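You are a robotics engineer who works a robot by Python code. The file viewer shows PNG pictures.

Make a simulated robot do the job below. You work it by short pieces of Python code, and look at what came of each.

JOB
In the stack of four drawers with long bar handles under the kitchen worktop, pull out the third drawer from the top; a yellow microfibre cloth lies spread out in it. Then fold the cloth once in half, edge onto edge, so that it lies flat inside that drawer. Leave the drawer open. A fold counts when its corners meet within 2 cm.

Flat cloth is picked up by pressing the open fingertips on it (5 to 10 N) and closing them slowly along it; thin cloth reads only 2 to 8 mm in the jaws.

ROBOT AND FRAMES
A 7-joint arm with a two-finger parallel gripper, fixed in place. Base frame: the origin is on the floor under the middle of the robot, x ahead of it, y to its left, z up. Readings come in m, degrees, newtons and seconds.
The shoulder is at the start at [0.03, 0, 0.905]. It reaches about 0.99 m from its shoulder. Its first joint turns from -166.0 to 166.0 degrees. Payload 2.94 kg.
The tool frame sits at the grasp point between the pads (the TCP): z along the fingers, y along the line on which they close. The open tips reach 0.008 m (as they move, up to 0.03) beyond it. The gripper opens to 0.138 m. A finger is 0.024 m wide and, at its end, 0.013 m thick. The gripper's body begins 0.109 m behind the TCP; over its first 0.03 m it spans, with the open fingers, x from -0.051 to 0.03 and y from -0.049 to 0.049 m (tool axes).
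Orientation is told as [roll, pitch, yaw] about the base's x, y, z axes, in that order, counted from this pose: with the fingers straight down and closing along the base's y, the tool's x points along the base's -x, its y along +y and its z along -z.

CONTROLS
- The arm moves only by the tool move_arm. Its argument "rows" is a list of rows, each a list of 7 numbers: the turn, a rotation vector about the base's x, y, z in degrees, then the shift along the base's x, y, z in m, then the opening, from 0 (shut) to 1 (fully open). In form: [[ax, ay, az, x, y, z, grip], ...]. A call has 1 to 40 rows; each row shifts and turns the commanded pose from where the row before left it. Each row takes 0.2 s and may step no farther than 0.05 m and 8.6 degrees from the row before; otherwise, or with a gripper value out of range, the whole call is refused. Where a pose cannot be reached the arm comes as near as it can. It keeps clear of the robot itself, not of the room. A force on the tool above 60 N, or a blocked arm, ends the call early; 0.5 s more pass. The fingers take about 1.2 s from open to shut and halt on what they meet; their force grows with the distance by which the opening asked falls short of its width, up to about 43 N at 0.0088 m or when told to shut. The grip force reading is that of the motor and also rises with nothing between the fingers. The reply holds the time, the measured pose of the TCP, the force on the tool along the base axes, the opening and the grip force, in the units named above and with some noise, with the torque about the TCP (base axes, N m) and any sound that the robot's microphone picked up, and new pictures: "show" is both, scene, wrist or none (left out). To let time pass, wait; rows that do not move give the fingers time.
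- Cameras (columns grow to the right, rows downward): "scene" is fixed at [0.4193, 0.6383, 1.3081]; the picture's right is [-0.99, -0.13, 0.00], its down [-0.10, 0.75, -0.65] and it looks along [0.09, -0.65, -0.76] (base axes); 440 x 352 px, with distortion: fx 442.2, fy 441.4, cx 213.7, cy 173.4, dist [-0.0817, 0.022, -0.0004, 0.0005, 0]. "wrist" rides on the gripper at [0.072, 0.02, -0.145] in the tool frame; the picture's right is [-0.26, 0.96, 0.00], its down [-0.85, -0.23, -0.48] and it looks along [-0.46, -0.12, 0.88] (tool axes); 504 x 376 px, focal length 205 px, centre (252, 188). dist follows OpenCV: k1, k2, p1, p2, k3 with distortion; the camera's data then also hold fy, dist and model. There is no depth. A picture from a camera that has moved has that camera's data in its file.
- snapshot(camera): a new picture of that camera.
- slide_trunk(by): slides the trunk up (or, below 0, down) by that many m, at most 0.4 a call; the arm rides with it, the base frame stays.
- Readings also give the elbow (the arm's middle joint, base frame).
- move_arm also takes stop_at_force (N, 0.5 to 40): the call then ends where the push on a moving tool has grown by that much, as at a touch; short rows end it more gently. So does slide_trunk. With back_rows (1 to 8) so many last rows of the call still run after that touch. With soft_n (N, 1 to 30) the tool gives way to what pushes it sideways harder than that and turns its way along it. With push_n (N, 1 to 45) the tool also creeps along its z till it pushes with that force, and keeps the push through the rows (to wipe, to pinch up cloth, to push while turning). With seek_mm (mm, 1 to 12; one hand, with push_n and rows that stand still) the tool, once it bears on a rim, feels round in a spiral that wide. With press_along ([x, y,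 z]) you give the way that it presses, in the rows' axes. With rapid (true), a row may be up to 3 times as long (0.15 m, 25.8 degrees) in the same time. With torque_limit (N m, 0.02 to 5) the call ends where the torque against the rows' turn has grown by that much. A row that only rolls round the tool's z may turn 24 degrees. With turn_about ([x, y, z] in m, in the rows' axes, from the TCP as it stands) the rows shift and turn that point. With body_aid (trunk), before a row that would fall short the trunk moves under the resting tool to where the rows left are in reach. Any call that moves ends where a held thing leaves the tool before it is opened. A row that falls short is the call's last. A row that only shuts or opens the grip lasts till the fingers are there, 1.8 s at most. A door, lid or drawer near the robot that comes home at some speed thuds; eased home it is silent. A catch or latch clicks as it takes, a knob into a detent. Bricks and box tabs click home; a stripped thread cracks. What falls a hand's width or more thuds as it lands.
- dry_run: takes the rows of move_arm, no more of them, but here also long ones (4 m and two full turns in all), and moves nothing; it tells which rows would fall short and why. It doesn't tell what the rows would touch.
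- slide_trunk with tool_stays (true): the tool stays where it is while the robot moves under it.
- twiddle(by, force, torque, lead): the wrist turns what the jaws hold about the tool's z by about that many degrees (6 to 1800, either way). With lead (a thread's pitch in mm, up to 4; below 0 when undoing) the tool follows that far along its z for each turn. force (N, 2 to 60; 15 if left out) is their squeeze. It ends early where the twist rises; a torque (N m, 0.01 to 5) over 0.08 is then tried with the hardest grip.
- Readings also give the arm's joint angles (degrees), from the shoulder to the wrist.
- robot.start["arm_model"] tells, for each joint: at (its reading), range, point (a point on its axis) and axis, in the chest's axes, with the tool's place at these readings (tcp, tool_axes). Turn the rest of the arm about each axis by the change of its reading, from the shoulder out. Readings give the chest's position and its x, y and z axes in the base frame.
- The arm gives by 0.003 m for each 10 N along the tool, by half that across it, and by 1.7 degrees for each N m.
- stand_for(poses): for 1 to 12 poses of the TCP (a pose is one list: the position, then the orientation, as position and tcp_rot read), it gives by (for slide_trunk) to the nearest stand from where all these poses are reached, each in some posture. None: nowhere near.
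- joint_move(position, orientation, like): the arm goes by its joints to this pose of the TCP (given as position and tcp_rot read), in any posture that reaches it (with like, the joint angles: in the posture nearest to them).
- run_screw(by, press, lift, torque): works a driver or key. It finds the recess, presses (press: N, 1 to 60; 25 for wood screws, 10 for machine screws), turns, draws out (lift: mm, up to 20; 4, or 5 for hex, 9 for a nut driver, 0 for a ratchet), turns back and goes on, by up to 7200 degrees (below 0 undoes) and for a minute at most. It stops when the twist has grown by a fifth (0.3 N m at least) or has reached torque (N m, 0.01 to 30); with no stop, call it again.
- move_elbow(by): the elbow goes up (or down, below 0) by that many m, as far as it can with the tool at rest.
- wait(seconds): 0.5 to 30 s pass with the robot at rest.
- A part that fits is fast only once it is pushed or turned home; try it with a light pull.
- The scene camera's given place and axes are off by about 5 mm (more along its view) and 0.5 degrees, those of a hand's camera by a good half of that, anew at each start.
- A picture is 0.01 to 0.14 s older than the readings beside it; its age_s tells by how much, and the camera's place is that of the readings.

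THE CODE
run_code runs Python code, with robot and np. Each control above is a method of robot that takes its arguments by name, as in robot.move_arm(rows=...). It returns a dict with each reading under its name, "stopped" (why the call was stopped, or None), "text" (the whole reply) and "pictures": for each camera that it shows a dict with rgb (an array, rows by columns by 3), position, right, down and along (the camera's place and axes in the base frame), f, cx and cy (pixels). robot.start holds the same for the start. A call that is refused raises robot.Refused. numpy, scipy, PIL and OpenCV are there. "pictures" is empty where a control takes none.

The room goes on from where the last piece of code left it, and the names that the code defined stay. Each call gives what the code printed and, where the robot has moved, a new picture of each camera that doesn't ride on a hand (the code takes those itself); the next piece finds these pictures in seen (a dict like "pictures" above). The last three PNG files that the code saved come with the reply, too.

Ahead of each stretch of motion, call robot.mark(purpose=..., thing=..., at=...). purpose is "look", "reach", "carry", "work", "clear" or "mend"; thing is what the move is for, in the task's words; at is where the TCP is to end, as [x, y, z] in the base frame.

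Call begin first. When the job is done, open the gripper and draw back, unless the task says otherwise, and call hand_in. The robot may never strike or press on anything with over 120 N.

Request:
begin()

```text
The code runs in /workdir/runs/start0.
time_s: 0.0
position: [0.3493, -0.2549, 0.8019]
tcp_rot: [0.0, 0.0, 0.1]
ft_force: [0.3, -0.2, -0.3]
wrist_torque: [-0.03, 0.0, 0.01]
width: 0.1382
grasp_force: 0.0
joint angles: [35.7, 11.4, -3.2, 114.4, 0.8, 54.2, -39.3]
elbow: [0.114, -0.0629, 1.2506]
trunk travel left (down, up): [-0.125, 0.329]
chest position: [0.0002, -0.0003, 0.9054]
chest axes: [[1.0, -0.0002, 0.0], [0.0002, 1.0, 0.0], [0.0, 0.0, 1.0]]
at 0 s; pictures: scene
```

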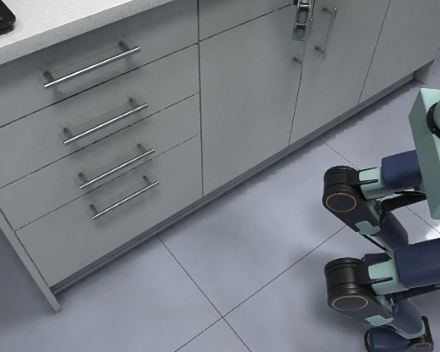

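```python
import numpy as np, cv2
from PIL import Image
s=robot.start
for k,v in s.items():
    if k!='pictures': print(k, v)
print(s['pictures'].keys())
for k,p in s['pictures'].items():
    print(k,{a:b for a,b in p.items() if a!='rgb'})
def save(p,name,sc=3,crop=None):
    im=p['rgb']
    if crop: im=im[crop[1]:crop[3],crop[0]:crop[2]]
    Image.fromarray(cv2.resize(np.ascontiguousarray(im),None,fx=sc,fy=sc,interpolation=cv2.INTER_CUBIC)).save(name)
r=robot.snapshot(camera='scene'); S0=r['pictures']['scene']; save(S0,'scene0.png')
r=robot.snapshot(camera='wrist'); W0=r['pictures']['wrist']; save(W0,'wrist0.png',2)
print({a:b for a,b in W0.items() if a!='rgb'})
```

```text
stopped None
text time_s: 0.0
position: [0.3493, -0.2549, 0.8019]
tcp_rot: [0.0, 0.0, 0.1]
ft_force: [0.3, -0.2, -0.3]
wrist_torque: [-0.03, 0.0, 0.01]
width: 0.1382
grasp_force: 0.0
joint angles: [35.7, 11.4, -3.2, 114.4, 0.8, 54.2, -39.3]
elbow: [0.114, -0.0629, 1.2506]
trunk travel left (down, up): [-0.125, 0.329]
chest position: [0.0002, -0.0003, 0.9054]
chest axes: [[1.0, -0.0002, 0.0], [0.0002, 1.0, 0.0], [0.0, 0.0, 1.0]]
time_s 0.0
position [0.3493, -0.2549, 0.8019]
tcp_rot [0.0, 0.0, 0.1]
ft_force [0.3, -0.2, -0.3]
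wrist_torque [-0.03, 0.0, 0.01]
width 0.1382
grasp_force 0.0
joint angles [35.7, 11.4, -3.2, 114.4, 0.8, 54.2, -39.3]
elbow [0.114, -0.0629, 1.2506]
trunk travel left (down, up) [-0.125, 0.329]
chest position [0.0002, -0.0003, 0.9054]
chest axes [[1.0, -0.0002, 0.0], [0.0002, 1.0, 0.0], [0.0, 0.0, 1.0]]
arm_model {'at': [35.75, 11.41, -3.22, 114.36, 0.79, 54.25, -39.35], 'range': [[-164.0, 164.0], [-84.0, 118.0], [-147.0, 147.0], [2.0, 147.0], [-164.0, 164.0], [-115.0, 115.0], [-172.0, 172.0]], 'point': [[0.03, 0.0, -0.14], [0.03, 0.0, 0.0], [0.0474, -0.0125, 0.1059], [0.1139, -0.0627, 0.3461], [0.1999, -0.1327, 0.3084], [0.3492, -0.2552, 0.1694], [0.3492, -0.2552, 0.0994]], 'axis': [[0.0, 0.0, -1.0], [0.5842, 0.8116, 0.0], [0.1606, -0.1156, 0.9802], [0.628, 0.7781, -0.0111], [0.6274, -0.5147, -0.5843], [0.6343, 0.7731, 0.0], [0.0, 0.0, -1.0]], 'slides': [False, False, False, False, False, False, False], 'tcp': [0.3492, -0.2552, -0.1026], 'tool_axes': [[-1.0, 0.0003, 0.0], [0.0003, 1.0, 0.0], [0.0, 0.0, -1.0]]}
dict_keys(['scene', 'wrist'])
scene {'position': array([0.4193, 0.6383, 1.3081]), 'right': array([-0.9914, -0.131 ,  0.    ]), 'down': array([-0.0995,  0.7527, -0.6508]), 'along': array([ 0.0853, -0.6452, -0.7592]), 'f': 442.2, 'cx': 213.7, 'cy': 173.4, 'fy': 441.4, 'dist': array([-0.0817,  0.022 , -0.0004,  0.0005,  0.    ]), 'model': 'radial', 'age_s': 0.033}
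wrist {'position': array([ 0.2764, -0.2361,  0.9476]), 'right': array([2.634e-01, 9.647e-01, 1.000e-04]), 'down': array([ 0.848 , -0.2316,  0.4766]), 'along': array([ 0.4598, -0.1254, -0.8791]), 'f': 204.8, 'cx': 252.0, 'cy': 188.0, 'age_s': 0.031}
{'position': array([ 0.2764, -0.2361,  0.9476]), 'right': array([2.634e-01, 9.647e-01, 1.000e-04]), 'down': array([ 0.848 , -0.2316,  0.4766]), 'along': array([ 0.4598, -0.1254, -0.8791]), 'f': 204.8, 'cx': 252.0, 'cy': 188.0, 'age_s': 0.031}
at 0 s; pictures: scene0.png, wrist0.png
```

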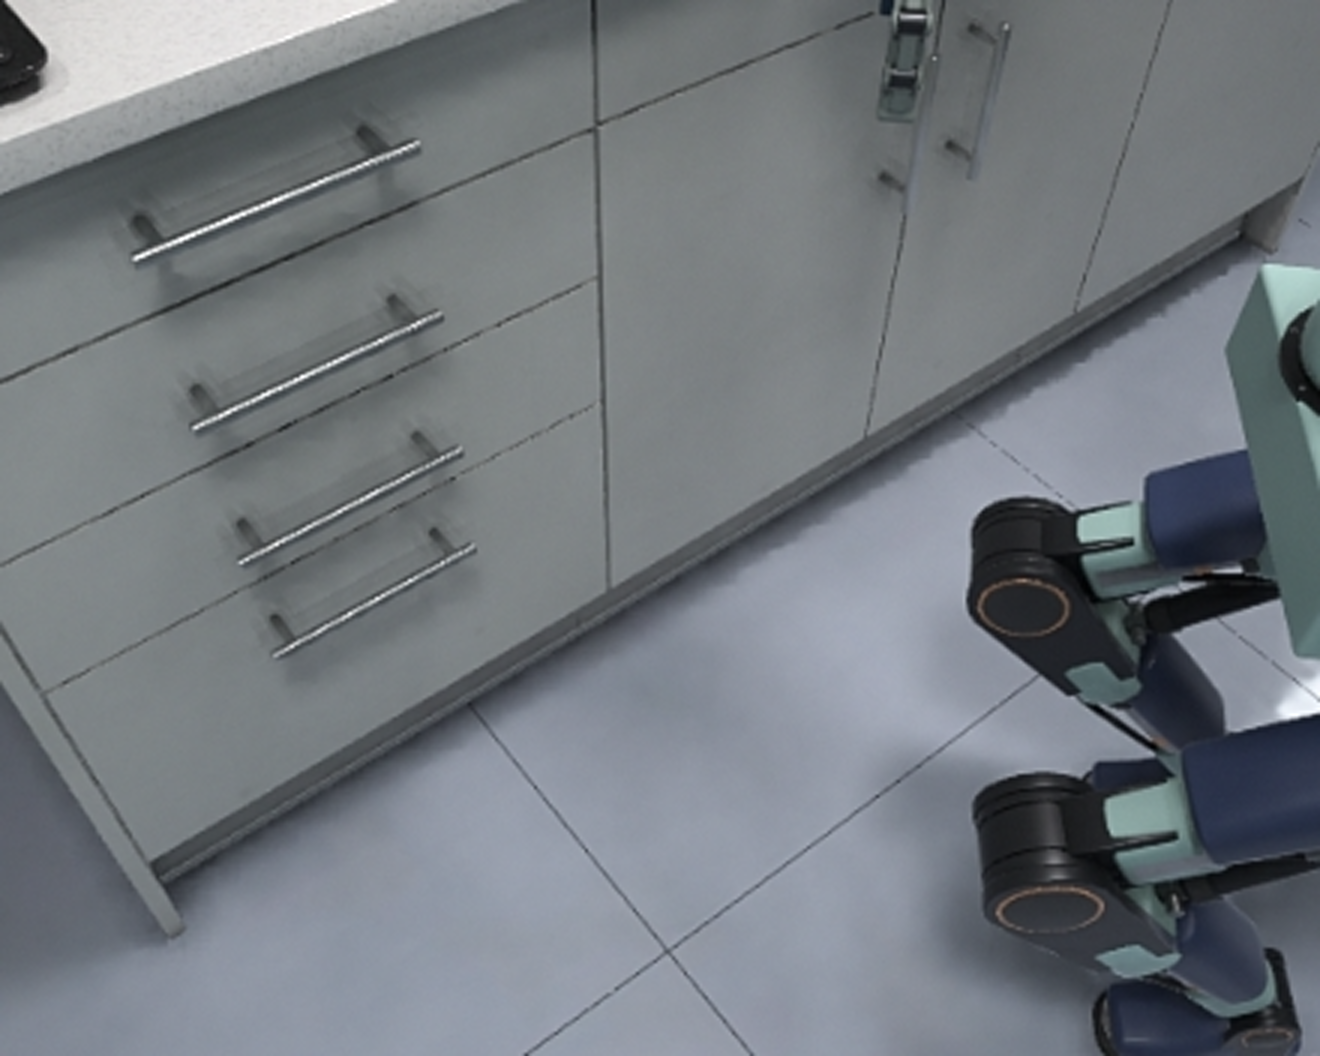

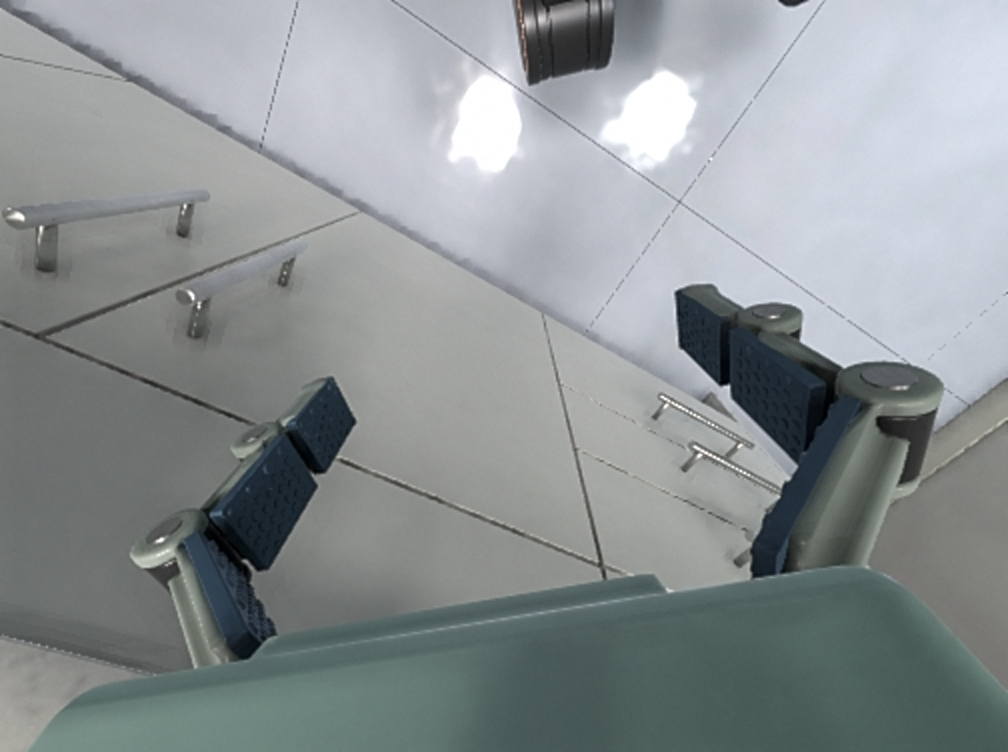

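```python
def ray(p,u,v):
    fx=p['f']; fy=p.get('fy',fx)
    if 'dist' in p:
        K=np.array([[fx,0,p['cx']],[0,fy,p['cy']],[0,0,1]])
        x,y=cv2.undistortPoints(np.array([[[u,v]]],float),K,np.array(p['dist']))[0,0]
    else: x,y=(u-p['cx'])/fx,(v-p['cy'])/fy
    d=np.array(p['right'])*x+np.array(p['down'])*y+np.array(p['along'])
    return np.array(p['position']),d/np.linalg.norm(d)
def proj(p,X):
    X=np.atleast_2d(X)-p['position']
    c=np.stack([X@p['right'],X@p['down'],X@p['along']],1)
    fx=p['f']; fy=p.get('fy',fx)
    K=np.array([[fx,0,p['cx']],[0,fy,p['cy']],[0,0,1]])
    return cv2.projectPoints(c,np.zeros(3),np.zeros(3),K,np.array(p.get('dist',np.zeros(5)),float))[0][:,0]
def onz(p,u,v,z):
    o,d=ray(p,u,v); return o+d*(z-o[2])/d[2]
def onplane(p,u,v,P,n):
    o,d=ray(p,u,v); return o+d*((np.array(P)-o)@n)/(d@n)
def tri(*rs):
    A=np.zeros((3,3));b=np.zeros(3)
    for o,d in rs:
        M=np.eye(3)-np.outer(d,d);A+=M;b+=M@o
    X=np.linalg.solve(A,b)
    return X,[round(float(np.linalg.norm(np.cross(X-o,d))),4) for o,d in rs]
def q(P,sc,off=(0,0)): return ((P[0]+.5)/sc-.5+off[0],(P[1]+.5)/sc-.5+off[1])
np.set_printoptions(precision=4,suppress=True)
for nm,a,b in [('h4r',(475,548),(660,397)),('h4l',(275,656),(752,445)),('h3r',(462,451),(692,446)),('vh1b',(972,178),(208,196)),('vh1t',(1006,26),(14,215)),('vh2t',(934,58),(186,296)),('x',(598,126),(601,567)),('x2',(598,279),(578,450)),('x3',(609,590),(543,314)),('floorx',(668,950),(680,202))]:
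    print(nm,tri(ray(S0,*q(a,3)),ray(W0,*q(b,2))))
for P in [(177,936),(668,950),(470,705),(750,1054),(527,1054),(1036,680),(1275,250),(965,418)]:
    print(P,onz(S0,*q(P,3),0))
save(S0,'a.png',8,(40,100,180,240))
save(W0,'b.png',8,(290,170,420,300))
```

```text
h4r (array([ 0.666 , -0.0877,  0.3941]), [0.0002, 0.0002])
h4l (array([0.8051, 0.053 , 0.3956]), [0.0026, 0.0026])
h3r (array([ 0.6646, -0.0877,  0.5198]), [0.0, 0.0])
vh1b (array([ 0.2379, -0.5091,  0.5359]), [0.001, 0.001])
vh1t (array([ 0.2344, -0.514 ,  0.6986]), [0.0024, 0.0024])
vh2t (array([ 0.3011, -0.4534,  0.6941]), [0.0018, 0.0018])
x (array([ 0.5692, -0.2381,  0.738 ]), [0.0004, 0.0004])
x2 (array([ 0.5721, -0.2334,  0.5919]), [0.0001, 0.0001])
x3 (array([ 0.5712, -0.2356,  0.1582]), [0.0002, 0.0002])
floorx (array([0.4622, 0.1002, 0.0056]), [0.0018, 0.0018])
(177, 936) [0.9708 0.1537 0.    ]
(668, 950) [0.4641 0.0974 0.    ]
(470, 705) [ 0.7279 -0.1672  0.    ]
(750, 1054) [0.3721 0.193  0.    ]
(527, 1054) [0.5878 0.2216 0.    ]
(1036, 680) [ 0.0705 -0.288   0.    ]
(1275, 250) [-0.3713 -1.1801  0.    ]
(965, 418) [ 0.1434 -0.7214  0.    ]
at 0 s; pictures: a.png, b.png
```

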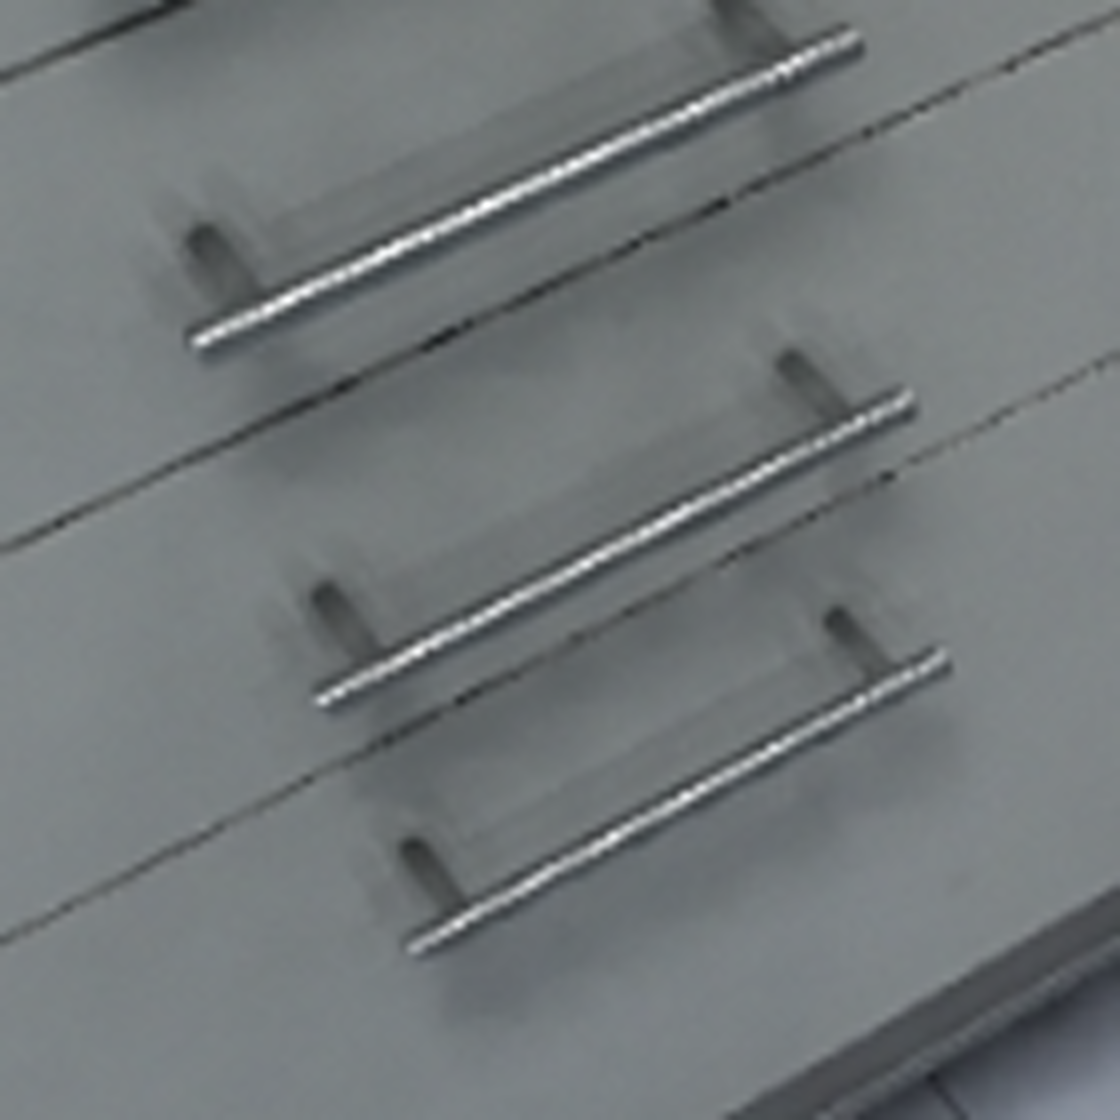

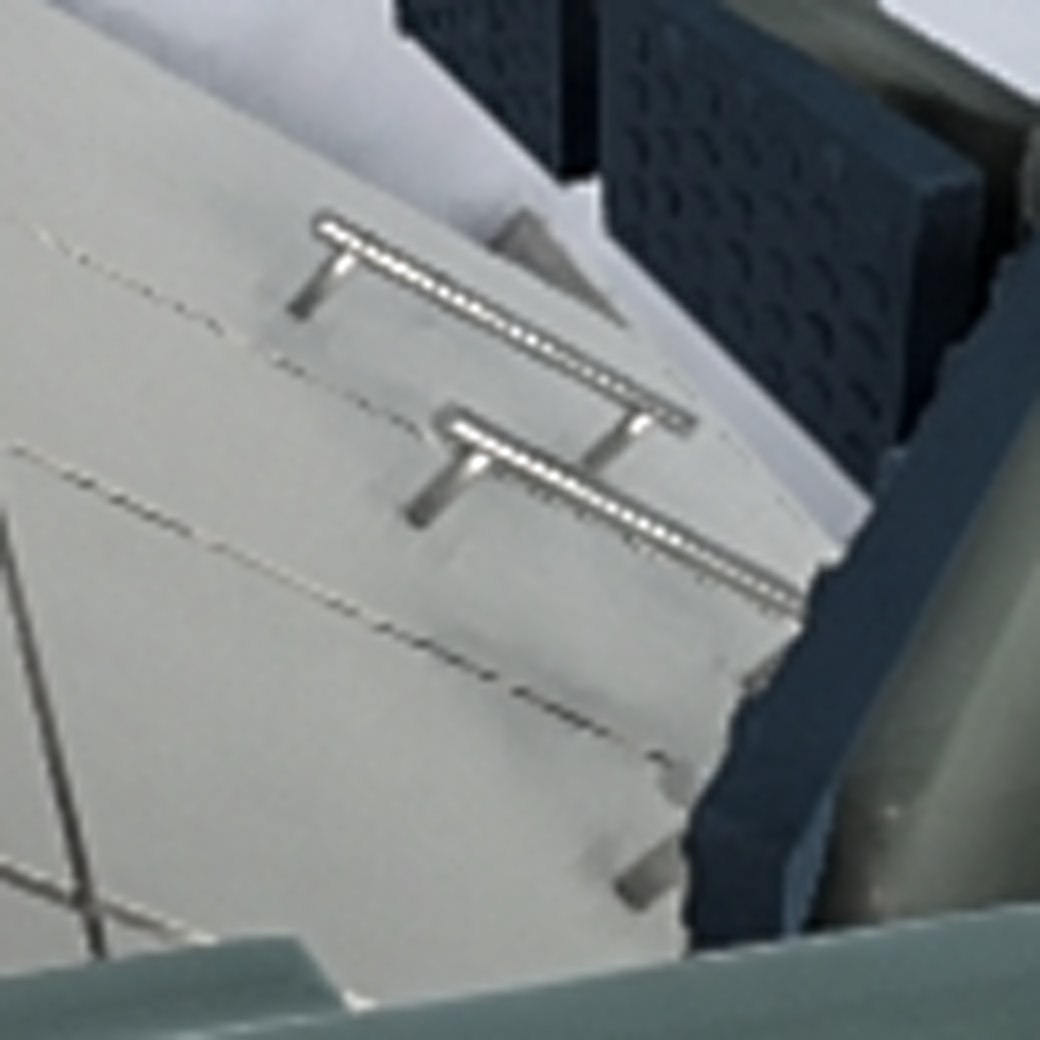

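```python
from scipy.spatial.transform import Rotation as Ro, Slerp
TH=np.radians(44.7); U=np.array([np.cos(TH),np.sin(TH),0]); N=np.array([-np.sin(TH),np.cos(TH),0]); Z=np.array([0,0,1.])
B=np.stack([U,N,Z],1)
def W(u,n,z): return B@np.array([u,n,z])
def L(X): return np.array(X)@B
R0=np.diag([-1.,1,-1])
def Rof(rot): return Ro.from_euler('xyz',rot,degrees=True)
def rotof(R): return R.as_euler('xyz',degrees=True)
def axes(R): return R.as_matrix()@R0
last=robot.start
def cur(): return np.array(last['position']),Rof(last['tcp_rot'])
def seg(p0,Ra,p1,Rb,g0,g1,step=0.04,ang=7.5,n=None):
    rv=(Rb*Ra.inv()).as_rotvec(degrees=True); d=np.array(p1)-p0
    if n is None: n=max(1,int(np.ceil(max(np.linalg.norm(d)/step,np.linalg.norm(rv)/ang))))
    return [list(map(float,[*(rv/n),*(d/n),g0+(g1-g0)*(i+1)/n])) for i in range(n)]
def rows_from(poses,p0=None,Ra=None):
    if p0 is None: p0,Ra=cur()
    rows=[]
    for p,R,g in poses:
        rows.append(list(map(float,[*(R*Ra.inv()).as_rotvec(degrees=True),*(np.array(p)-p0),g]))); p0,Ra=np.array(p),R
    return rows
def go(rows,**k):
    global last
    r=robot.move_arm(rows=rows,**k); last=r; print(r['text']); print('local',L(r['position'])); return r
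o8=(40,100)
hr=tri(ray(S0,*q((912,401),8,o8)),ray(W0,*q((447,421),8,(290,170))));print(L(hr[0]),hr[1])
pb=tri(ray(S0,*q((790,360),8,o8)),ray(W0,*q((416,516),8,(290,170))));print('post base',L(pb[0]),pb[1])
h4r=tri(ray(S0,*q((946,660),8,o8)),ray(W0,*q((320,224),8,(290,170))));print(L(h4r[0]),h4r[1])
h4l=tri(ray(S0,*q((409,949),8,o8)),ray(W0,*q((692,422),8,(290,170))));print(L(h4l[0]),h4l[1])
for P in [(912,401),(317,703),(860,40),(194,346)]:
    print(L(onplane(S0,*q(P,8,o8),hr[0],N)))
for P in [(598,126),(598,279),(598,403),(609,590),(47,692),(0,567)]:
    print('face',L(onplane(S0,*q(P,3),pb[0],N)))
print('knee',tri(ray(S0,*q((1024,540),3)),ray(W0,*q((565,40),2))))
def Rtilt(t,yaw=44.7): return Ro.from_rotvec(-U*t,degrees=True)*Ro.from_euler('z',yaw,degrees=True)
Rg=Rtilt(55); print(axes(Rg).T@B, rotof(Rg))
H=W(0.511,-0.530,0.52); zt=axes(Rg)[:,2]
p0,Ra=cur()
pre=H-zt*0.10
rows=rows_from([(pre,Rg,.45),(H-zt*.008,Rg,.45)]+[(H-zt*.008+N*0.05*i,Rg,0) for i in range(1,10)])
print(robot.dry_run(rows=rows)['text'])
```

```text
[ 0.41   -0.53    0.5192] [0.001, 0.001]
post base [ 0.4306 -0.5675  0.5182] [0.0022, 0.0022]
[ 0.4111 -0.5308  0.3933] [0.0013, 0.0013]
[ 0.6106 -0.5288  0.3962] [0.0033, 0.0033]
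[ 0.4107 -0.53    0.5207]
[ 0.612  -0.53    0.5231]
[ 0.4104 -0.53    0.6656]
[ 0.6103 -0.53    0.6679]
face [ 0.2387 -0.5675  0.7401]
face [ 0.2431 -0.5675  0.5928]
face [ 0.2475 -0.5675  0.4491]
face [ 0.2416 -0.5675  0.1613]
face [ 0.7786 -0.5675  0.4502]
face [ 0.762  -0.5675  0.5939]
knee (array([ 0.1871, -0.1476,  0.4095]), [0.0054, 0.0054])
[[-1.     -0.     -0.    ]
 [ 0.      0.5736 -0.8192]
 [ 0.     -0.8192 -0.5736]] [-55.   -0.   44.7]
every row is in reach
at 0 s; pictures: scene
```

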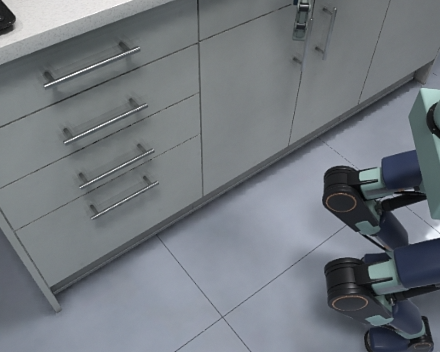

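```python
H=W(0.511,-0.530,0.5208); pre=H-zt*0.09
def curve(p0,Ra,p1,Rb,g0,g1,bow=np.zeros(3),n=14,ease=True):
    sl=Slerp([0,1],Ro.concatenate([Ra,Rb])); out=[]
    for i in range(1,n+1):
        t=i/n
        s=(0.5*t+0.5*(3*t*t-2*t**3)) if ease else t
        out.append((p0+(p1-p0)*s+bow*4*s*(1-s),sl(min(s,1)),g0+(g1-g0)*min(1,1.3*s)))
    return out
p0,Ra=cur()
rows=rows_from(curve(p0,Ra,pre,Rg,1,.42,bow=N*0.035,n=14))
print(np.abs(np.array(rows)).max(0))
robot.mark(purpose='reach',thing='handle of the third drawer',at=list(H))
r=go(rows,show='both')
W1=r['pictures']['wrist']; S1=r['pictures']['scene']
def draw(p,name,pts,sc=2,crop=None):
    im=p['rgb']; off=np.zeros(2)
    if crop: im=im[crop[1]:crop[3],crop[0]:crop[2]]; off=np.array(crop[:2])
    im=cv2.resize(np.ascontiguousarray(im),None,fx=sc,fy=sc,interpolation=cv2.INTER_CUBIC)
    if len(pts):
        for x in proj(p,np.array(pts)):
            x=(x-off+.5)*sc-.5; cv2.circle(im,(int(round(x[0])),int(round(x[1]))),3,(255,0,0),-1)
    Image.fromarray(im).save(name)
pts=[W(u,-0.53,0.5208) for u in (.411,.461,.511,.561,.611)]
draw(W1,'w.png',pts); draw(S1,'s.png',pts+[np.array(r['position'])],3)
```

```text
[4.6303 1.9085 3.6506 0.0313 0.0274 0.0204 0.9676]
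time_s: 3.5
position: [0.6834, 0.037, 0.5733]
tcp_rot: [-55.1, 0.0, 44.4]
ft_force: [-0.2, -0.1, 0.2]
wrist_torque: [-0.01, 0.01, 0.0]
width: 0.0574
grasp_force: 0.0
joint angles: [-36.1, 68.1, -20.7, 86.6, -74.6, 35.1, 52.8]
elbow: [0.3162, 0.1937, 1.0112]
joints allow a turn about the tool's z of: [220.0, -220.0]
trunk travel left (down, up): [-0.125, 0.329]
chest position: [0.0002, -0.0003, 0.9054]
chest axes: [[1.0, 0.0, 0.0], [0.0, 1.0, 0.0], [0.0, 0.0, 1.0]]
local [ 0.5118 -0.4544  0.5733]
at 3 s; pictures: scene, w.png, s.png
```

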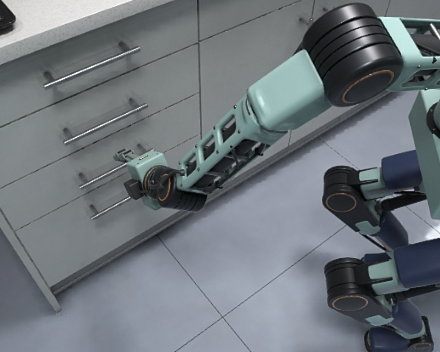

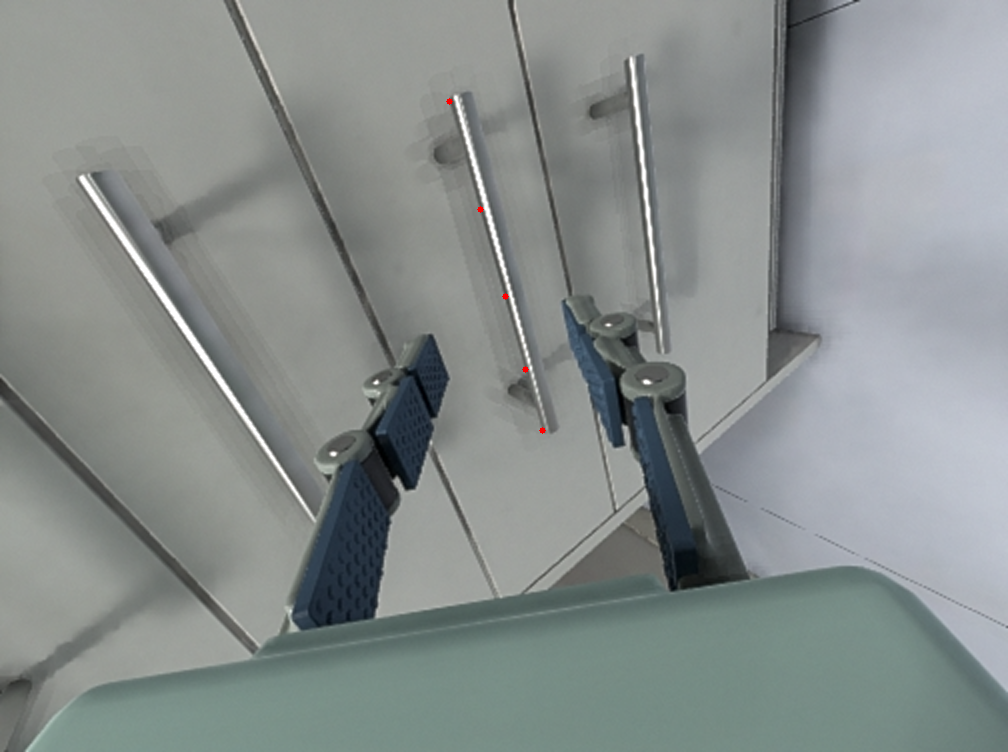

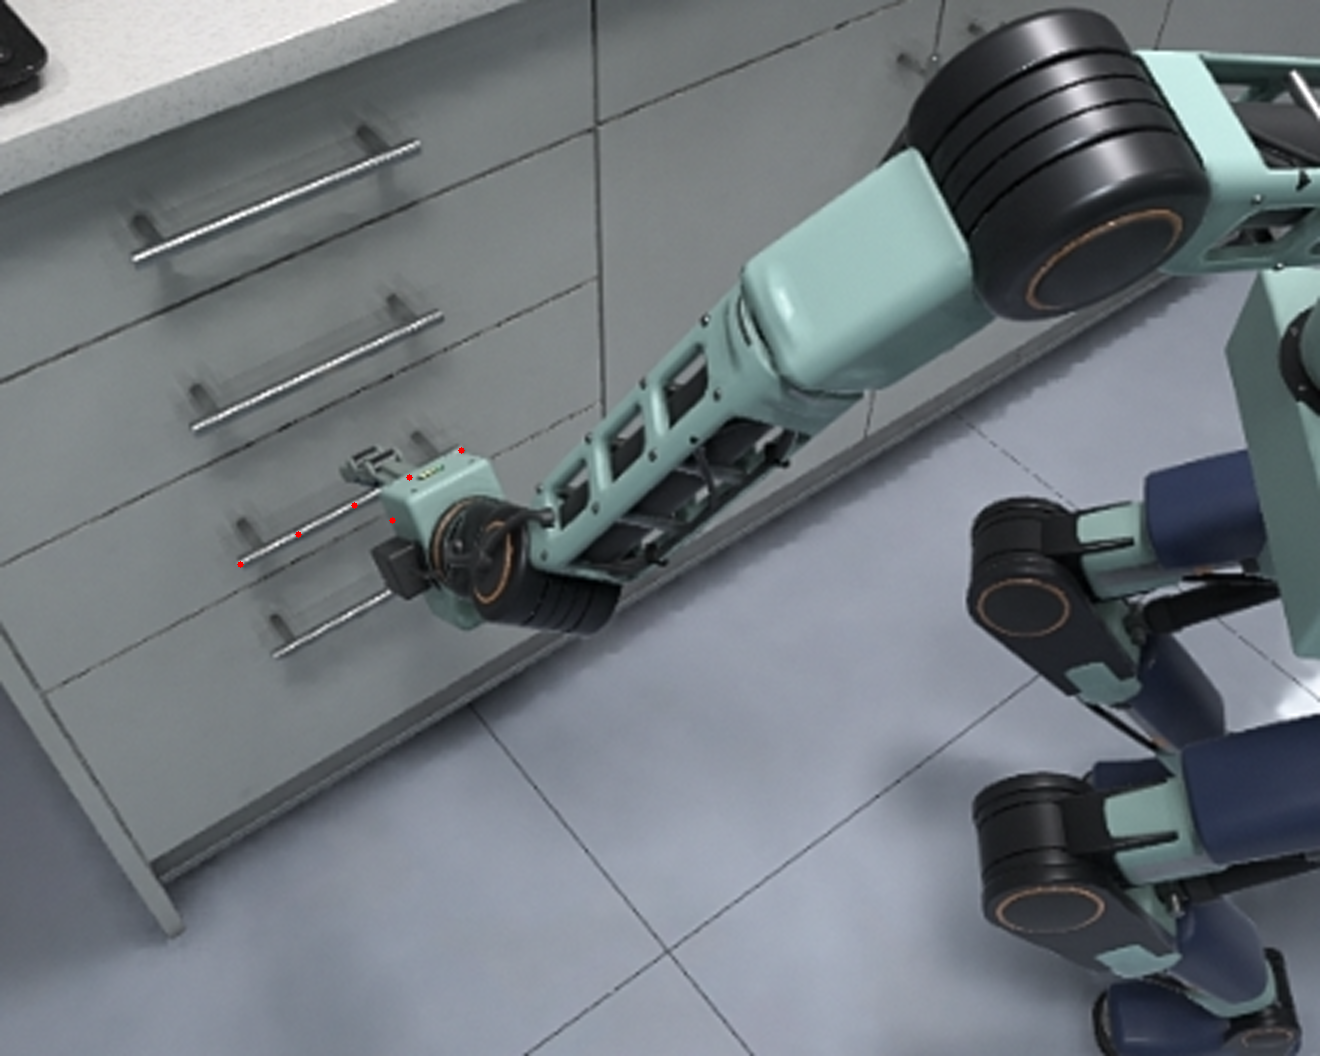

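```python
rW1=lambda P:ray(W1,*q(P,2))
for nm,a,b,c in [('h3r',(912,401),(447,421),(462,94)),('h4r',(946,660),(320,224),(634,57)),('h4l',(409,949),(692,422),(663,351)),('post',(790,360),(416,516),(441,155))]:
    ra,rb,rc=ray(S0,*q(a,8,o8)),ray(W0,*q(b,8,(290,170))),rW1(c)
    for rs in [(ra,rc),(rb,rc),(ra,rb,rc)]:
        X,e=tri(*rs); print(nm,L(X),e)
X,e=tri(ray(S0,*q((317,703),8,o8)),rW1((549,432)));print('h3l',L(X),e)
X,e=tri(ray(S0,*q((860,40),8,o8)),rW1((99,173)));print('h2r',L(X),e)
# fingertips in tool frame
p,R=cur(); A=axes(R)
for P in [(433,335),(448,378),(562,300),(573,335)]:
    o,d=rW1(P); o=(o-p)@A; d=d@A
    print(P,[ (o+d*(y-o[1])/d[1]) for y in ([-0.0287] if P[0]<500 else [])],[(o+d*(x-o[0])/d[0]) for x in (.012,-.012)])
```

```text
h3r [ 0.4064 -0.5411  0.507 ] [0.0015, 0.0015]
h3r [ 0.4106 -0.5291  0.5152] [0.0019, 0.0019]
h3r [ 0.4101 -0.5301  0.5165] [0.0028, 0.0012, 0.0032]
h4r [ 0.409  -0.5359  0.3841] [0.0028, 0.0028]
h4r [ 0.411  -0.5291  0.3903] [0.0015, 0.0015]
h4r [ 0.411  -0.53    0.3917] [0.0029, 0.0003, 0.003]
h4l [ 0.6114 -0.53    0.3937] [0.0036, 0.0036]
h4l [ 0.6112 -0.5266  0.3925] [0.0003, 0.0003]
h4l [ 0.6108 -0.5281  0.3946] [0.0046, 0.0019, 0.0027]
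post [ 0.4287 -0.577   0.5101] [0.0012, 0.0012]
post [ 0.4305 -0.566   0.5156] [0.0006, 0.0006]
post [ 0.4306 -0.5678  0.5163] [0.0033, 0.0016, 0.0021]
h3l [ 0.6128 -0.5294  0.5196] [0.003, 0.003]
h2r [ 0.4081 -0.5343  0.6616] [0.0001, 0.0001]
(433, 335) [array([ 0.0137, -0.0287,  0.0204])] [array([ 0.012 , -0.0301,  0.0252]), array([-0.012 , -0.0498,  0.0931])]
(448, 378) [array([-0.007 , -0.0287,  0.0181])] [array([ 0.012 , -0.0172, -0.0209]), array([-0.012 , -0.0318,  0.0285])]
(562, 300) [] [array([0.012 , 0.0285, 0.0272]), array([-0.012 ,  0.0323,  0.0958])]
(573, 335) [] [array([ 0.012 ,  0.0276, -0.0112]), array([-0.012 ,  0.031 ,  0.0421])]
at 3 s; pictures: none, as the robot has not moved
```

```python
H=W(0.511,-0.529,0.5162); G=H-zt*0.011
p0,Ra=cur()
mid=H-zt*0.05
rows=rows_from([(p0+(mid-p0)*.5,Rg,.36),(mid,Rg,.3),(H-zt*.032,Rg,.27),(H-zt*.019,Rg,.27),(G,Rg,.27)])
robot.mark(purpose='reach',thing='handle of the third drawer',at=list(G))
r=go(rows)
if np.linalg.norm(r['ft_force'])<5:
    r=go([[0,0,0,0,0,0,0]],show='both')
    draw(r['pictures']['wrist'],'w.png',[H])
```

```text
time_s: 4.8
position: [0.7296, -0.0136, 0.5222]
tcp_rot: [-55.0, 0.1, 44.7]
ft_force: [-0.1, -0.3, 0.0]
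wrist_torque: [0.01, -0.01, -0.02]
width: 0.0374
grasp_force: 0.0
joint angles: [-28.7, 77.8, -21.6, 74.5, -75.5, 31.7, 50.3]
elbow: [0.3479, 0.1578, 0.9507]
joints allow a turn about the tool's z of: [210.0, -220.0]
trunk travel left (down, up): [-0.125, 0.329]
chest position: [0.0002, -0.0003, 0.9054]
chest axes: [[1.0, 0.0, 0.0001], [0.0, 1.0, 0.0], [-0.0001, 0.0, 1.0]]
local [ 0.509  -0.5229  0.5222]
time_s: 5.8
position: [0.7288, -0.0108, 0.5185]
tcp_rot: [-54.7, 0.2, 44.9]
ft_force: [-1.4, 1.7, -0.3]
mean force: [-1.05, 0.92, -0.65]
wrist_torque: [0.14, -0.15, 0.17]
width: 0.0113
grasp_force: 42.9
joint angles: [-28.8, 78.0, -21.5, 74.6, -75.5, 31.5, 50.5]
elbow: [0.3476, 0.1619, 0.9475]
joints allow a turn about the tool's z of: [210.0, -220.0]
trunk travel left (down, up): [-0.125, 0.329]
chest position: [0.0006, -0.0003, 0.9053]
chest axes: [[1.0, 0.0, -0.0007], [0.0, 1.0, 0.0], [0.0007, 0.0, 1.0]]
local [ 0.5104 -0.5203  0.5185]
at 6 s; pictures: scene, w.png
```

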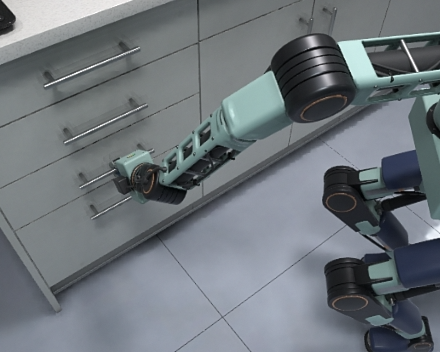

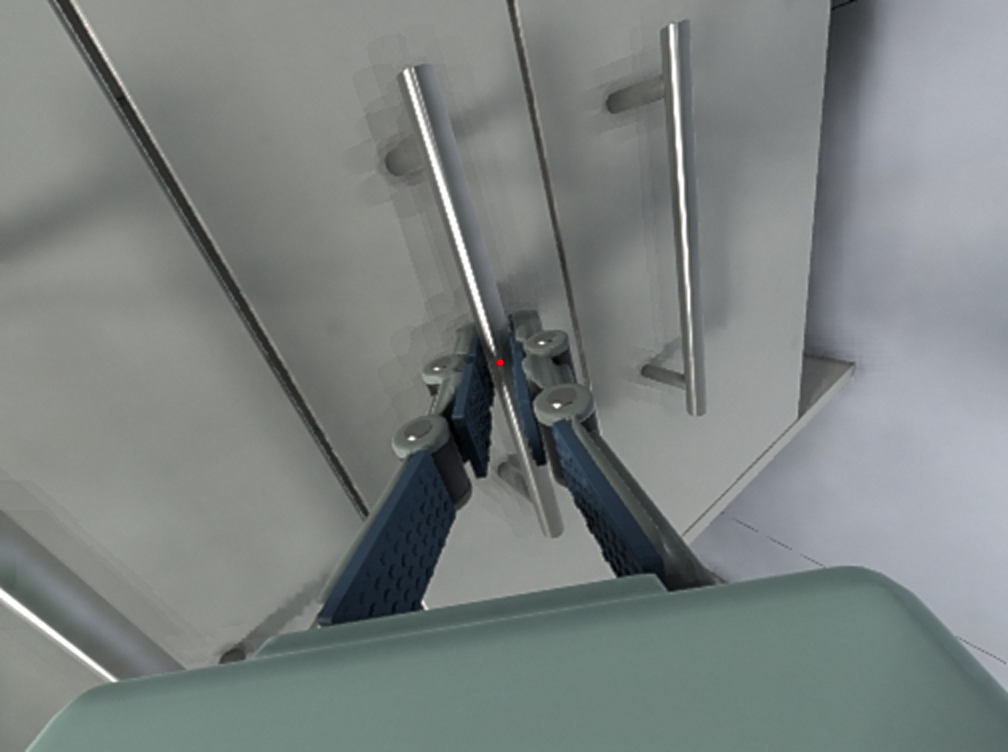

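```python
Gp=np.array(last['position'])
steps=[.005,.01,.015]+[.02]*12+[.015,.01,.005]
print(sum(steps))
robot.mark(purpose='work',thing='third drawer',at=list(Gp+N*0.30))
r=go([[0,0,0,*map(float,N*s),0] for s in steps],soft_n=8,show='both')
draw(r['pictures']['wrist'],'w.png',[]);draw(r['pictures']['scene'],'s.png',[],3)
W2=r['pictures']['wrist']; S2=r['pictures']['scene']
```

```text
0.3
time_s: 9.8
position: [0.5181, 0.1986, 0.5188]
tcp_rot: [-55.1, 0.3, 44.7]
ft_force: [-0.1, -4.4, -2.6]
wrist_torque: [-0.19, 0.15, -0.21]
width: 0.0113
grasp_force: 42.8
joint angles: [-56.8, 70.6, -12.3, 92.8, -64.7, 48.7, 64.9]
elbow: [0.2282, 0.289, 0.9939]
joints allow a turn about the tool's z of: [190.0, -240.0]
trunk travel left (down, up): [-0.125, 0.329]
chest position: [0.0007, -0.0002, 0.9054]
chest axes: [[1.0, 0.0, -0.0008], [0.0, 1.0, -0.0002], [0.0008, 0.0002, 1.0]]
local [ 0.508  -0.2233  0.5188]
at 10 s; pictures: scene, w.png, s.png
```

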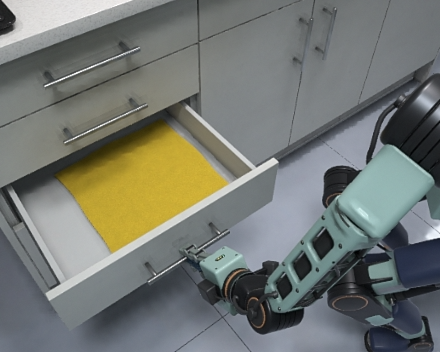

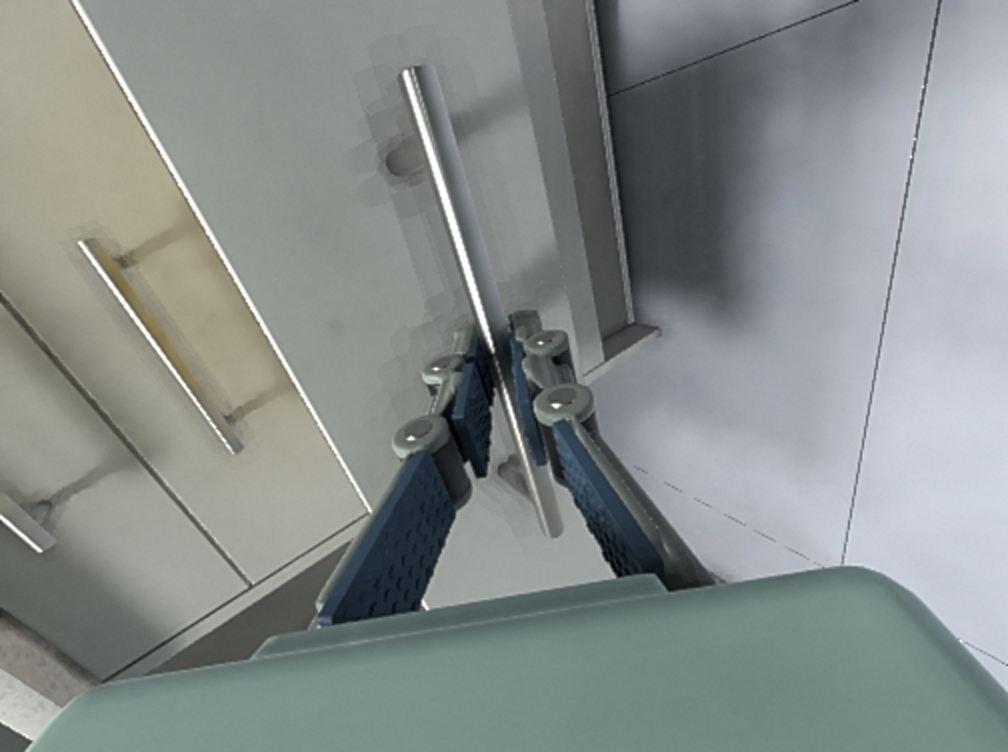

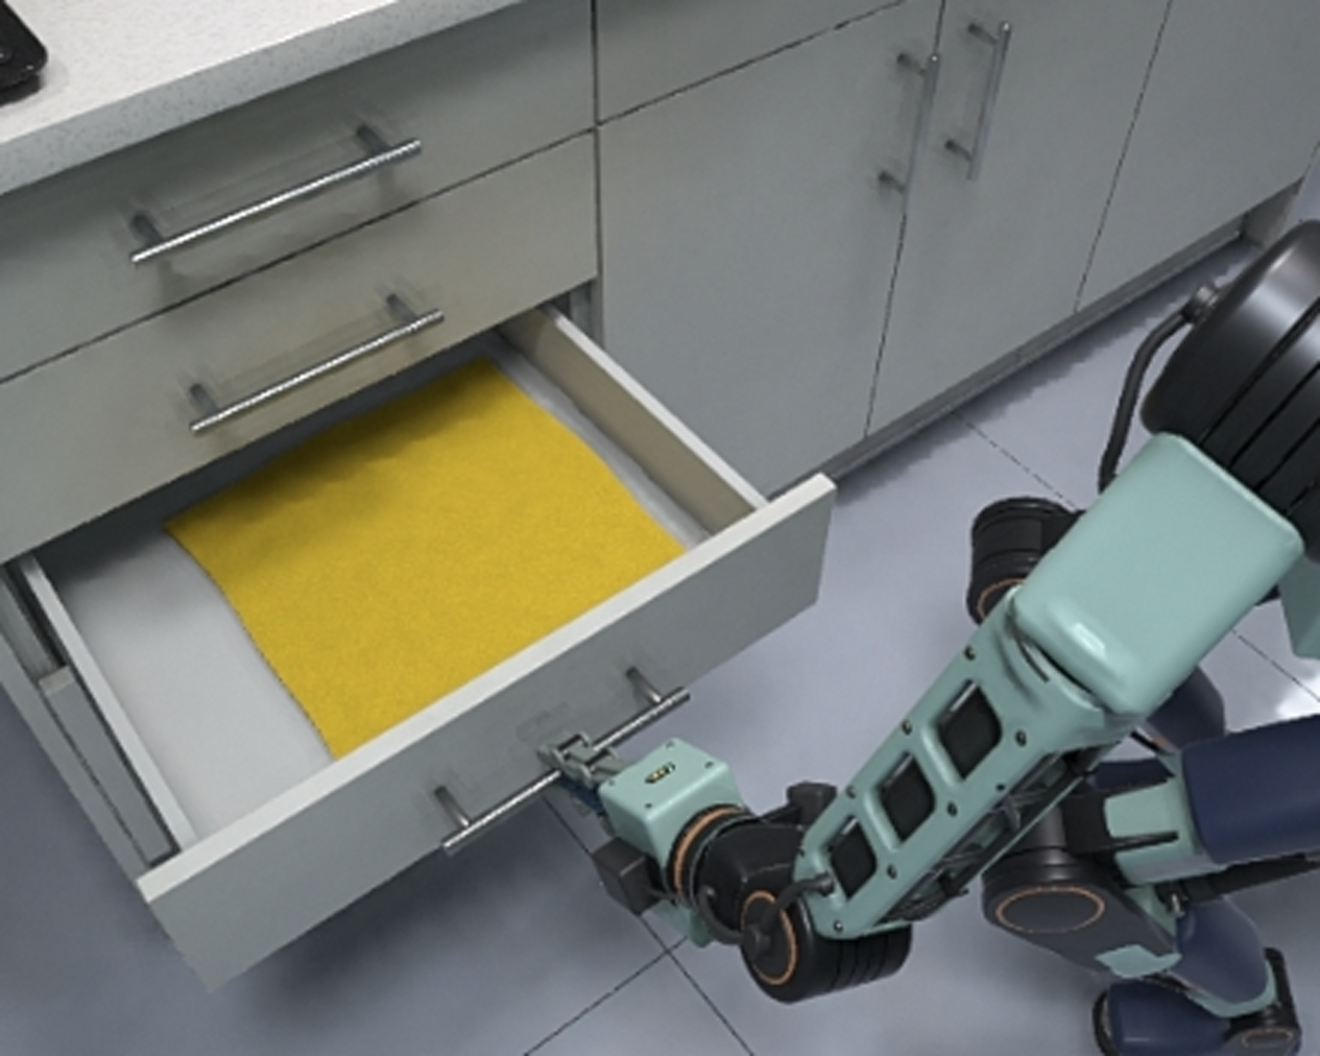

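```python
for z in (0.465,0.48):
    print(z,[L(onz(S2,*q(P,3),z)) for P in [(165,525),(483,356),(335,758),(685,550),(590,447),(215,580),(330,428)]])
for z in (0.38,0.41,0.44):
    print('knee',z,[L(onz(S0,*q(P,3),z)) for P in [(1050,910),(985,905),(975,810),(1024,607),(970,600)]], onz(S0,*q((1050,910),3),z),onz(S0,*q((1024,607),3),z))
print('front top',[L(onz(S2,*q(P,3),.588)) for P in [(820,474),(835,486),(137,882),(150,901)]])
print('side top',[L(onplane(S2,*q(P,3),W(0,-0.5675+.297-.019,0),N)) for P in [(765,503),(185,850),(710,535)]])
```

```text
0.465 [array([ 0.6339, -0.6571,  0.465 ]), array([ 0.3058, -0.6708,  0.465 ]), array([ 0.6271, -0.3708,  0.465 ]), array([ 0.3011, -0.371 ,  0.465 ]), array([ 0.2949, -0.5135,  0.465 ]), array([ 0.6254, -0.5767,  0.465 ]), array([ 0.4666, -0.6738,  0.465 ])]
0.48 [array([ 0.6359, -0.6426,  0.48  ]), array([ 0.3136, -0.656 ,  0.48  ]), array([ 0.6292, -0.3614,  0.48  ]), array([ 0.3091, -0.3615,  0.48  ]), array([ 0.3029, -0.5015,  0.48  ]), array([ 0.6275, -0.5637,  0.48  ]), array([ 0.4716, -0.659 ,  0.48  ])]
knee 0.38 [array([0.2553, 0.0128, 0.38  ]), array([ 0.2909, -0.02  ,  0.38  ]), array([ 0.239 , -0.0804,  0.38  ]), array([ 0.0591, -0.1932,  0.38  ]), array([ 0.0916, -0.2277,  0.38  ])] [0.1724 0.1886 0.38  ] [ 0.1779 -0.0957  0.38  ]
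knee 0.41 [array([0.2711, 0.0175, 0.41  ]), array([ 0.3056, -0.0142,  0.41  ]), array([ 0.2554, -0.0726,  0.41  ]), array([ 0.0814, -0.1818,  0.41  ]), array([ 0.1127, -0.2152,  0.41  ])] [0.1804 0.2032 0.41  ] [ 0.1857 -0.072   0.41  ]
knee 0.44 [array([0.287 , 0.0222, 0.44  ]), array([ 0.3203, -0.0085,  0.44  ]), array([ 0.2719, -0.0649,  0.44  ]), array([ 0.1036, -0.1704,  0.44  ]), array([ 0.1339, -0.2027,  0.44  ])] [0.1884 0.2177 0.44  ] [ 0.1935 -0.0483  0.44  ]
front top [array([ 0.2416, -0.2904,  0.588 ]), array([ 0.2409, -0.2748,  0.588 ]), array([ 0.7801, -0.2895,  0.588 ]), array([ 0.7788, -0.2737,  0.588 ])]
side top [array([ 0.2964, -0.2895,  0.5939]), array([ 0.748 , -0.2895,  0.5914]), array([ 0.3473, -0.2895,  0.5948])]
at 10 s; pictures: none, as the robot has not moved
```

```python
N2=Ro.from_euler('z',0.6,degrees=True).apply(N)
robot.mark(purpose='work',thing='third drawer',at=list(np.array(last['position'])+N2*0.14))
r=go([[0,0,0,*map(float,N2*.01),0]]*14,stop_at_force=12,show='both')
draw(r['pictures']['scene'],'s.png',[],3)
W3=r['pictures']['wrist']; S3=r['pictures']['scene']
```

```text
time_s: 15.9
position: [0.4196, 0.298, 0.518]
tcp_rot: [-54.9, 0.2, 44.7]
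ft_force: [2.5, -3.6, -6.5]
wrist_torque: [-0.08, 0.1, -0.17]
width: 0.0113
grasp_force: 42.7
joint angles: [-66.5, 71.3, -4.8, 87.3, -55.3, 60.9, 64.8]
elbow: [0.1698, 0.3228, 0.9872]
joints allow a turn about the tool's z of: [160.0, -240.0]
trunk travel left (down, up): [-0.125, 0.329]
chest position: [0.0011, -0.0006, 0.905]
chest axes: [[1.0, 0.0, -0.001], [0.0, 1.0, -0.0005], [0.001, 0.0005, 1.0]]
local [ 0.5079 -0.0833  0.518 ]
at 16 s; pictures: scene, s.png
```

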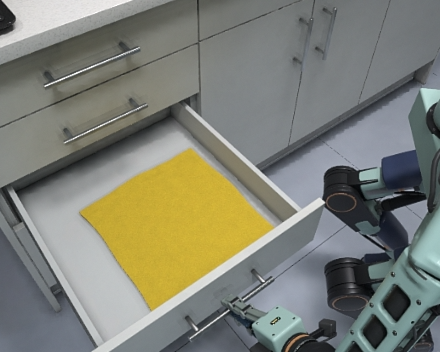

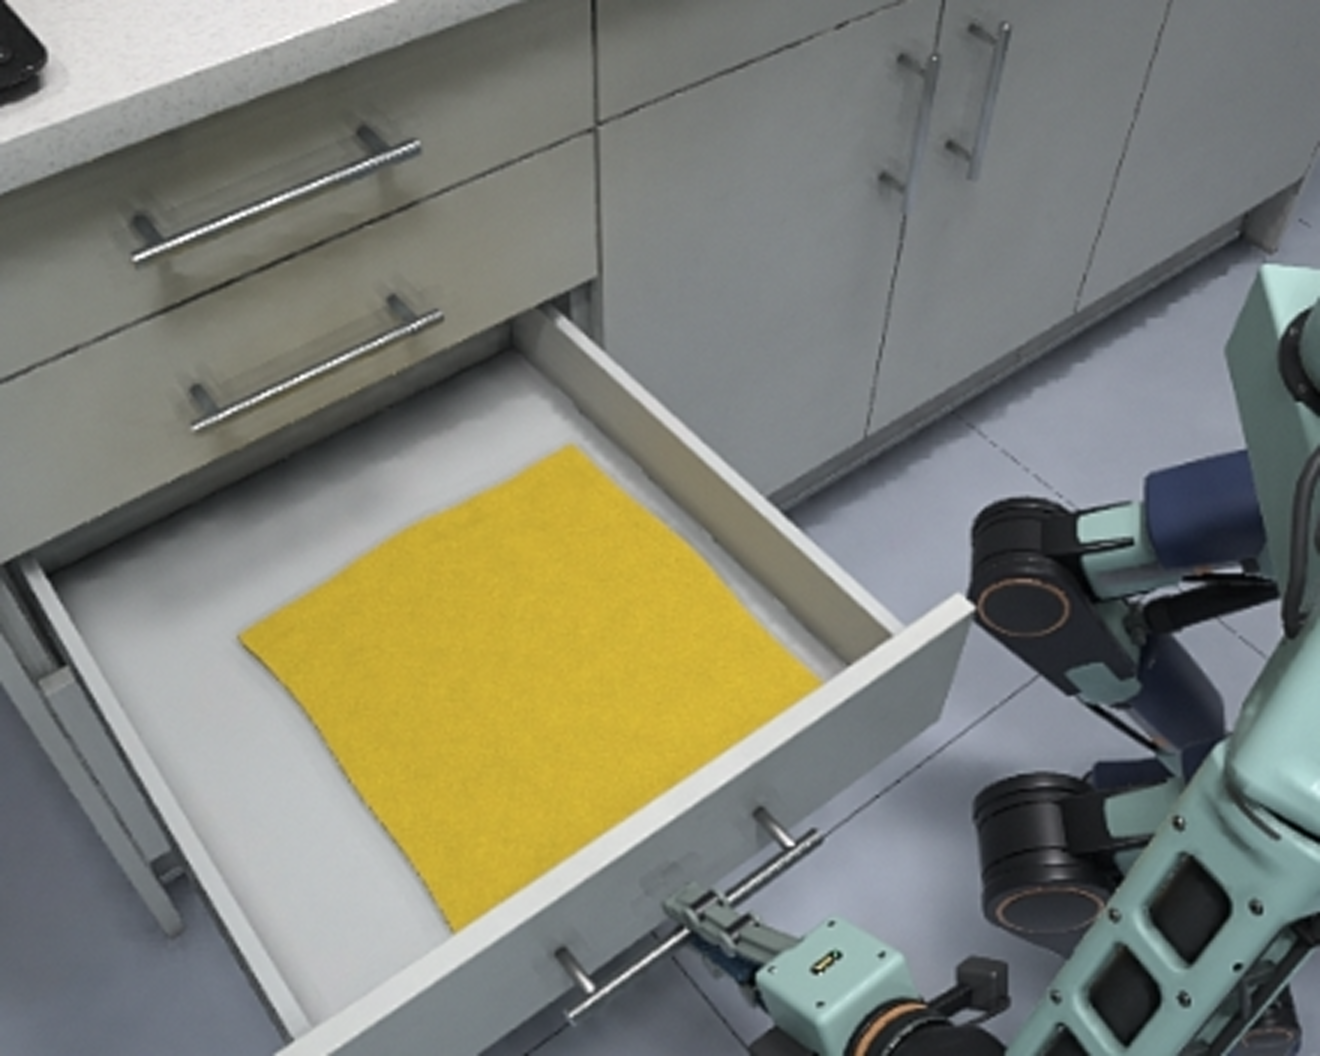

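```python
import time,shutil,importlib.util,os
print(shutil.which('gcc'), importlib.util.find_spec('numba') is not None, os.cpu_count())
def avg(cam,n=5):
    ps=[robot.snapshot(camera=cam)['pictures'][cam] for i in range(n)]
    p=dict(ps[-1]); p['rgb']=np.mean([x['rgb'] for x in ps],0).astype(np.uint8); return p
S3=avg('scene')
sh=N2*0.140
for a,b in [((165,525),(239,637)),((483,356),(573,443))]:
    o,d=ray(S2,*q(a,3)); X,e=tri((o+sh,d),ray(S3,*q(b,3))); print(L(X),e)
def ortho(p,z,name=None,box=(0.2,0.82,-0.62,-0.08),res=0.0006,grid=True):
    us=np.arange(box[1],box[0],-res); ns=np.arange(box[2],box[3],res)
    uu,nn=np.meshgrid(us,ns); X=np.stack([uu,nn,np.full_like(uu,z)],-1).reshape(-1,3)@B.T
    px=proj(p,X).astype(np.float32); px[((X-p['position'])@p['along'])<0.01]=-10
    px=px.reshape(*uu.shape,2)
    im=cv2.remap(np.ascontiguousarray(p['rgb']),px[...,0],px[...,1],cv2.INTER_CUBIC)
    if grid:
        ov=im.copy()
        for u in np.arange(np.ceil(box[0]/.05)*.05,box[1],.05):
            x=int((box[1]-u)/res); cv2.line(ov,(x,0),(x,im.shape[0]),(0,0,255),1); cv2.putText(im,'%.2f'%u,(x+2,14),0,.45,(255,0,0),1);cv2.putText(ov,'%.2f'%u,(x+2,14),0,.45,(255,0,0),1)
        for n in np.arange(np.ceil(box[2]/.05)*.05,box[3],.05):
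            y=int((n-box[2])/res); cv2.line(ov,(0,y),(im.shape[1],y),(0,0,255),1); cv2.putText(im,'%.2f'%n,(2,y-2),0,.45,(255,0,0),1);cv2.putText(ov,'%.2f'%n,(2,y-2),0,.45,(255,0,0),1)
        im=cv2.addWeighted(im,.7,ov,.3,0)
    if name: Image.fromarray(im).save(name)
    return im
ortho(S3,0.48,'o.png'); save(S3,'a.png',6,(65,130,290,325))
print('wall top',[L(onz(S3,*q(P,3),z)) for z in (.56,.575) for P in [(548,312),(893,632),(35,565),(305,1035)]])
print('wall foot',[L(onz(S3,*q(P,3),z)) for z in (.47,.48) for P in [(515,348),(848,663)]])
```

```text
None False 2
[ 0.6369 -0.4938  0.489 ] [0.0012, 0.0012]
[ 0.3175 -0.5057  0.4905] [0.0001, 0.0001]
wall top [array([ 0.2805, -0.5907,  0.56  ]), array([ 0.282 , -0.1659,  0.56  ]), array([ 0.7407, -0.5879,  0.56  ]), array([ 0.7428, -0.1621,  0.56  ]), array([ 0.2899, -0.5757,  0.575 ]), array([ 0.2913, -0.1593,  0.575 ]), array([ 0.7409, -0.5729,  0.575 ]), array([ 0.7429, -0.1557,  0.575 ])]
wall foot [array([ 0.2784, -0.657 ,  0.47  ]), array([ 0.274 , -0.2047,  0.47  ]), array([ 0.284 , -0.6472,  0.48  ]), array([ 0.2796, -0.2004,  0.48  ])]
at 16 s; pictures: o.png, a.png
```

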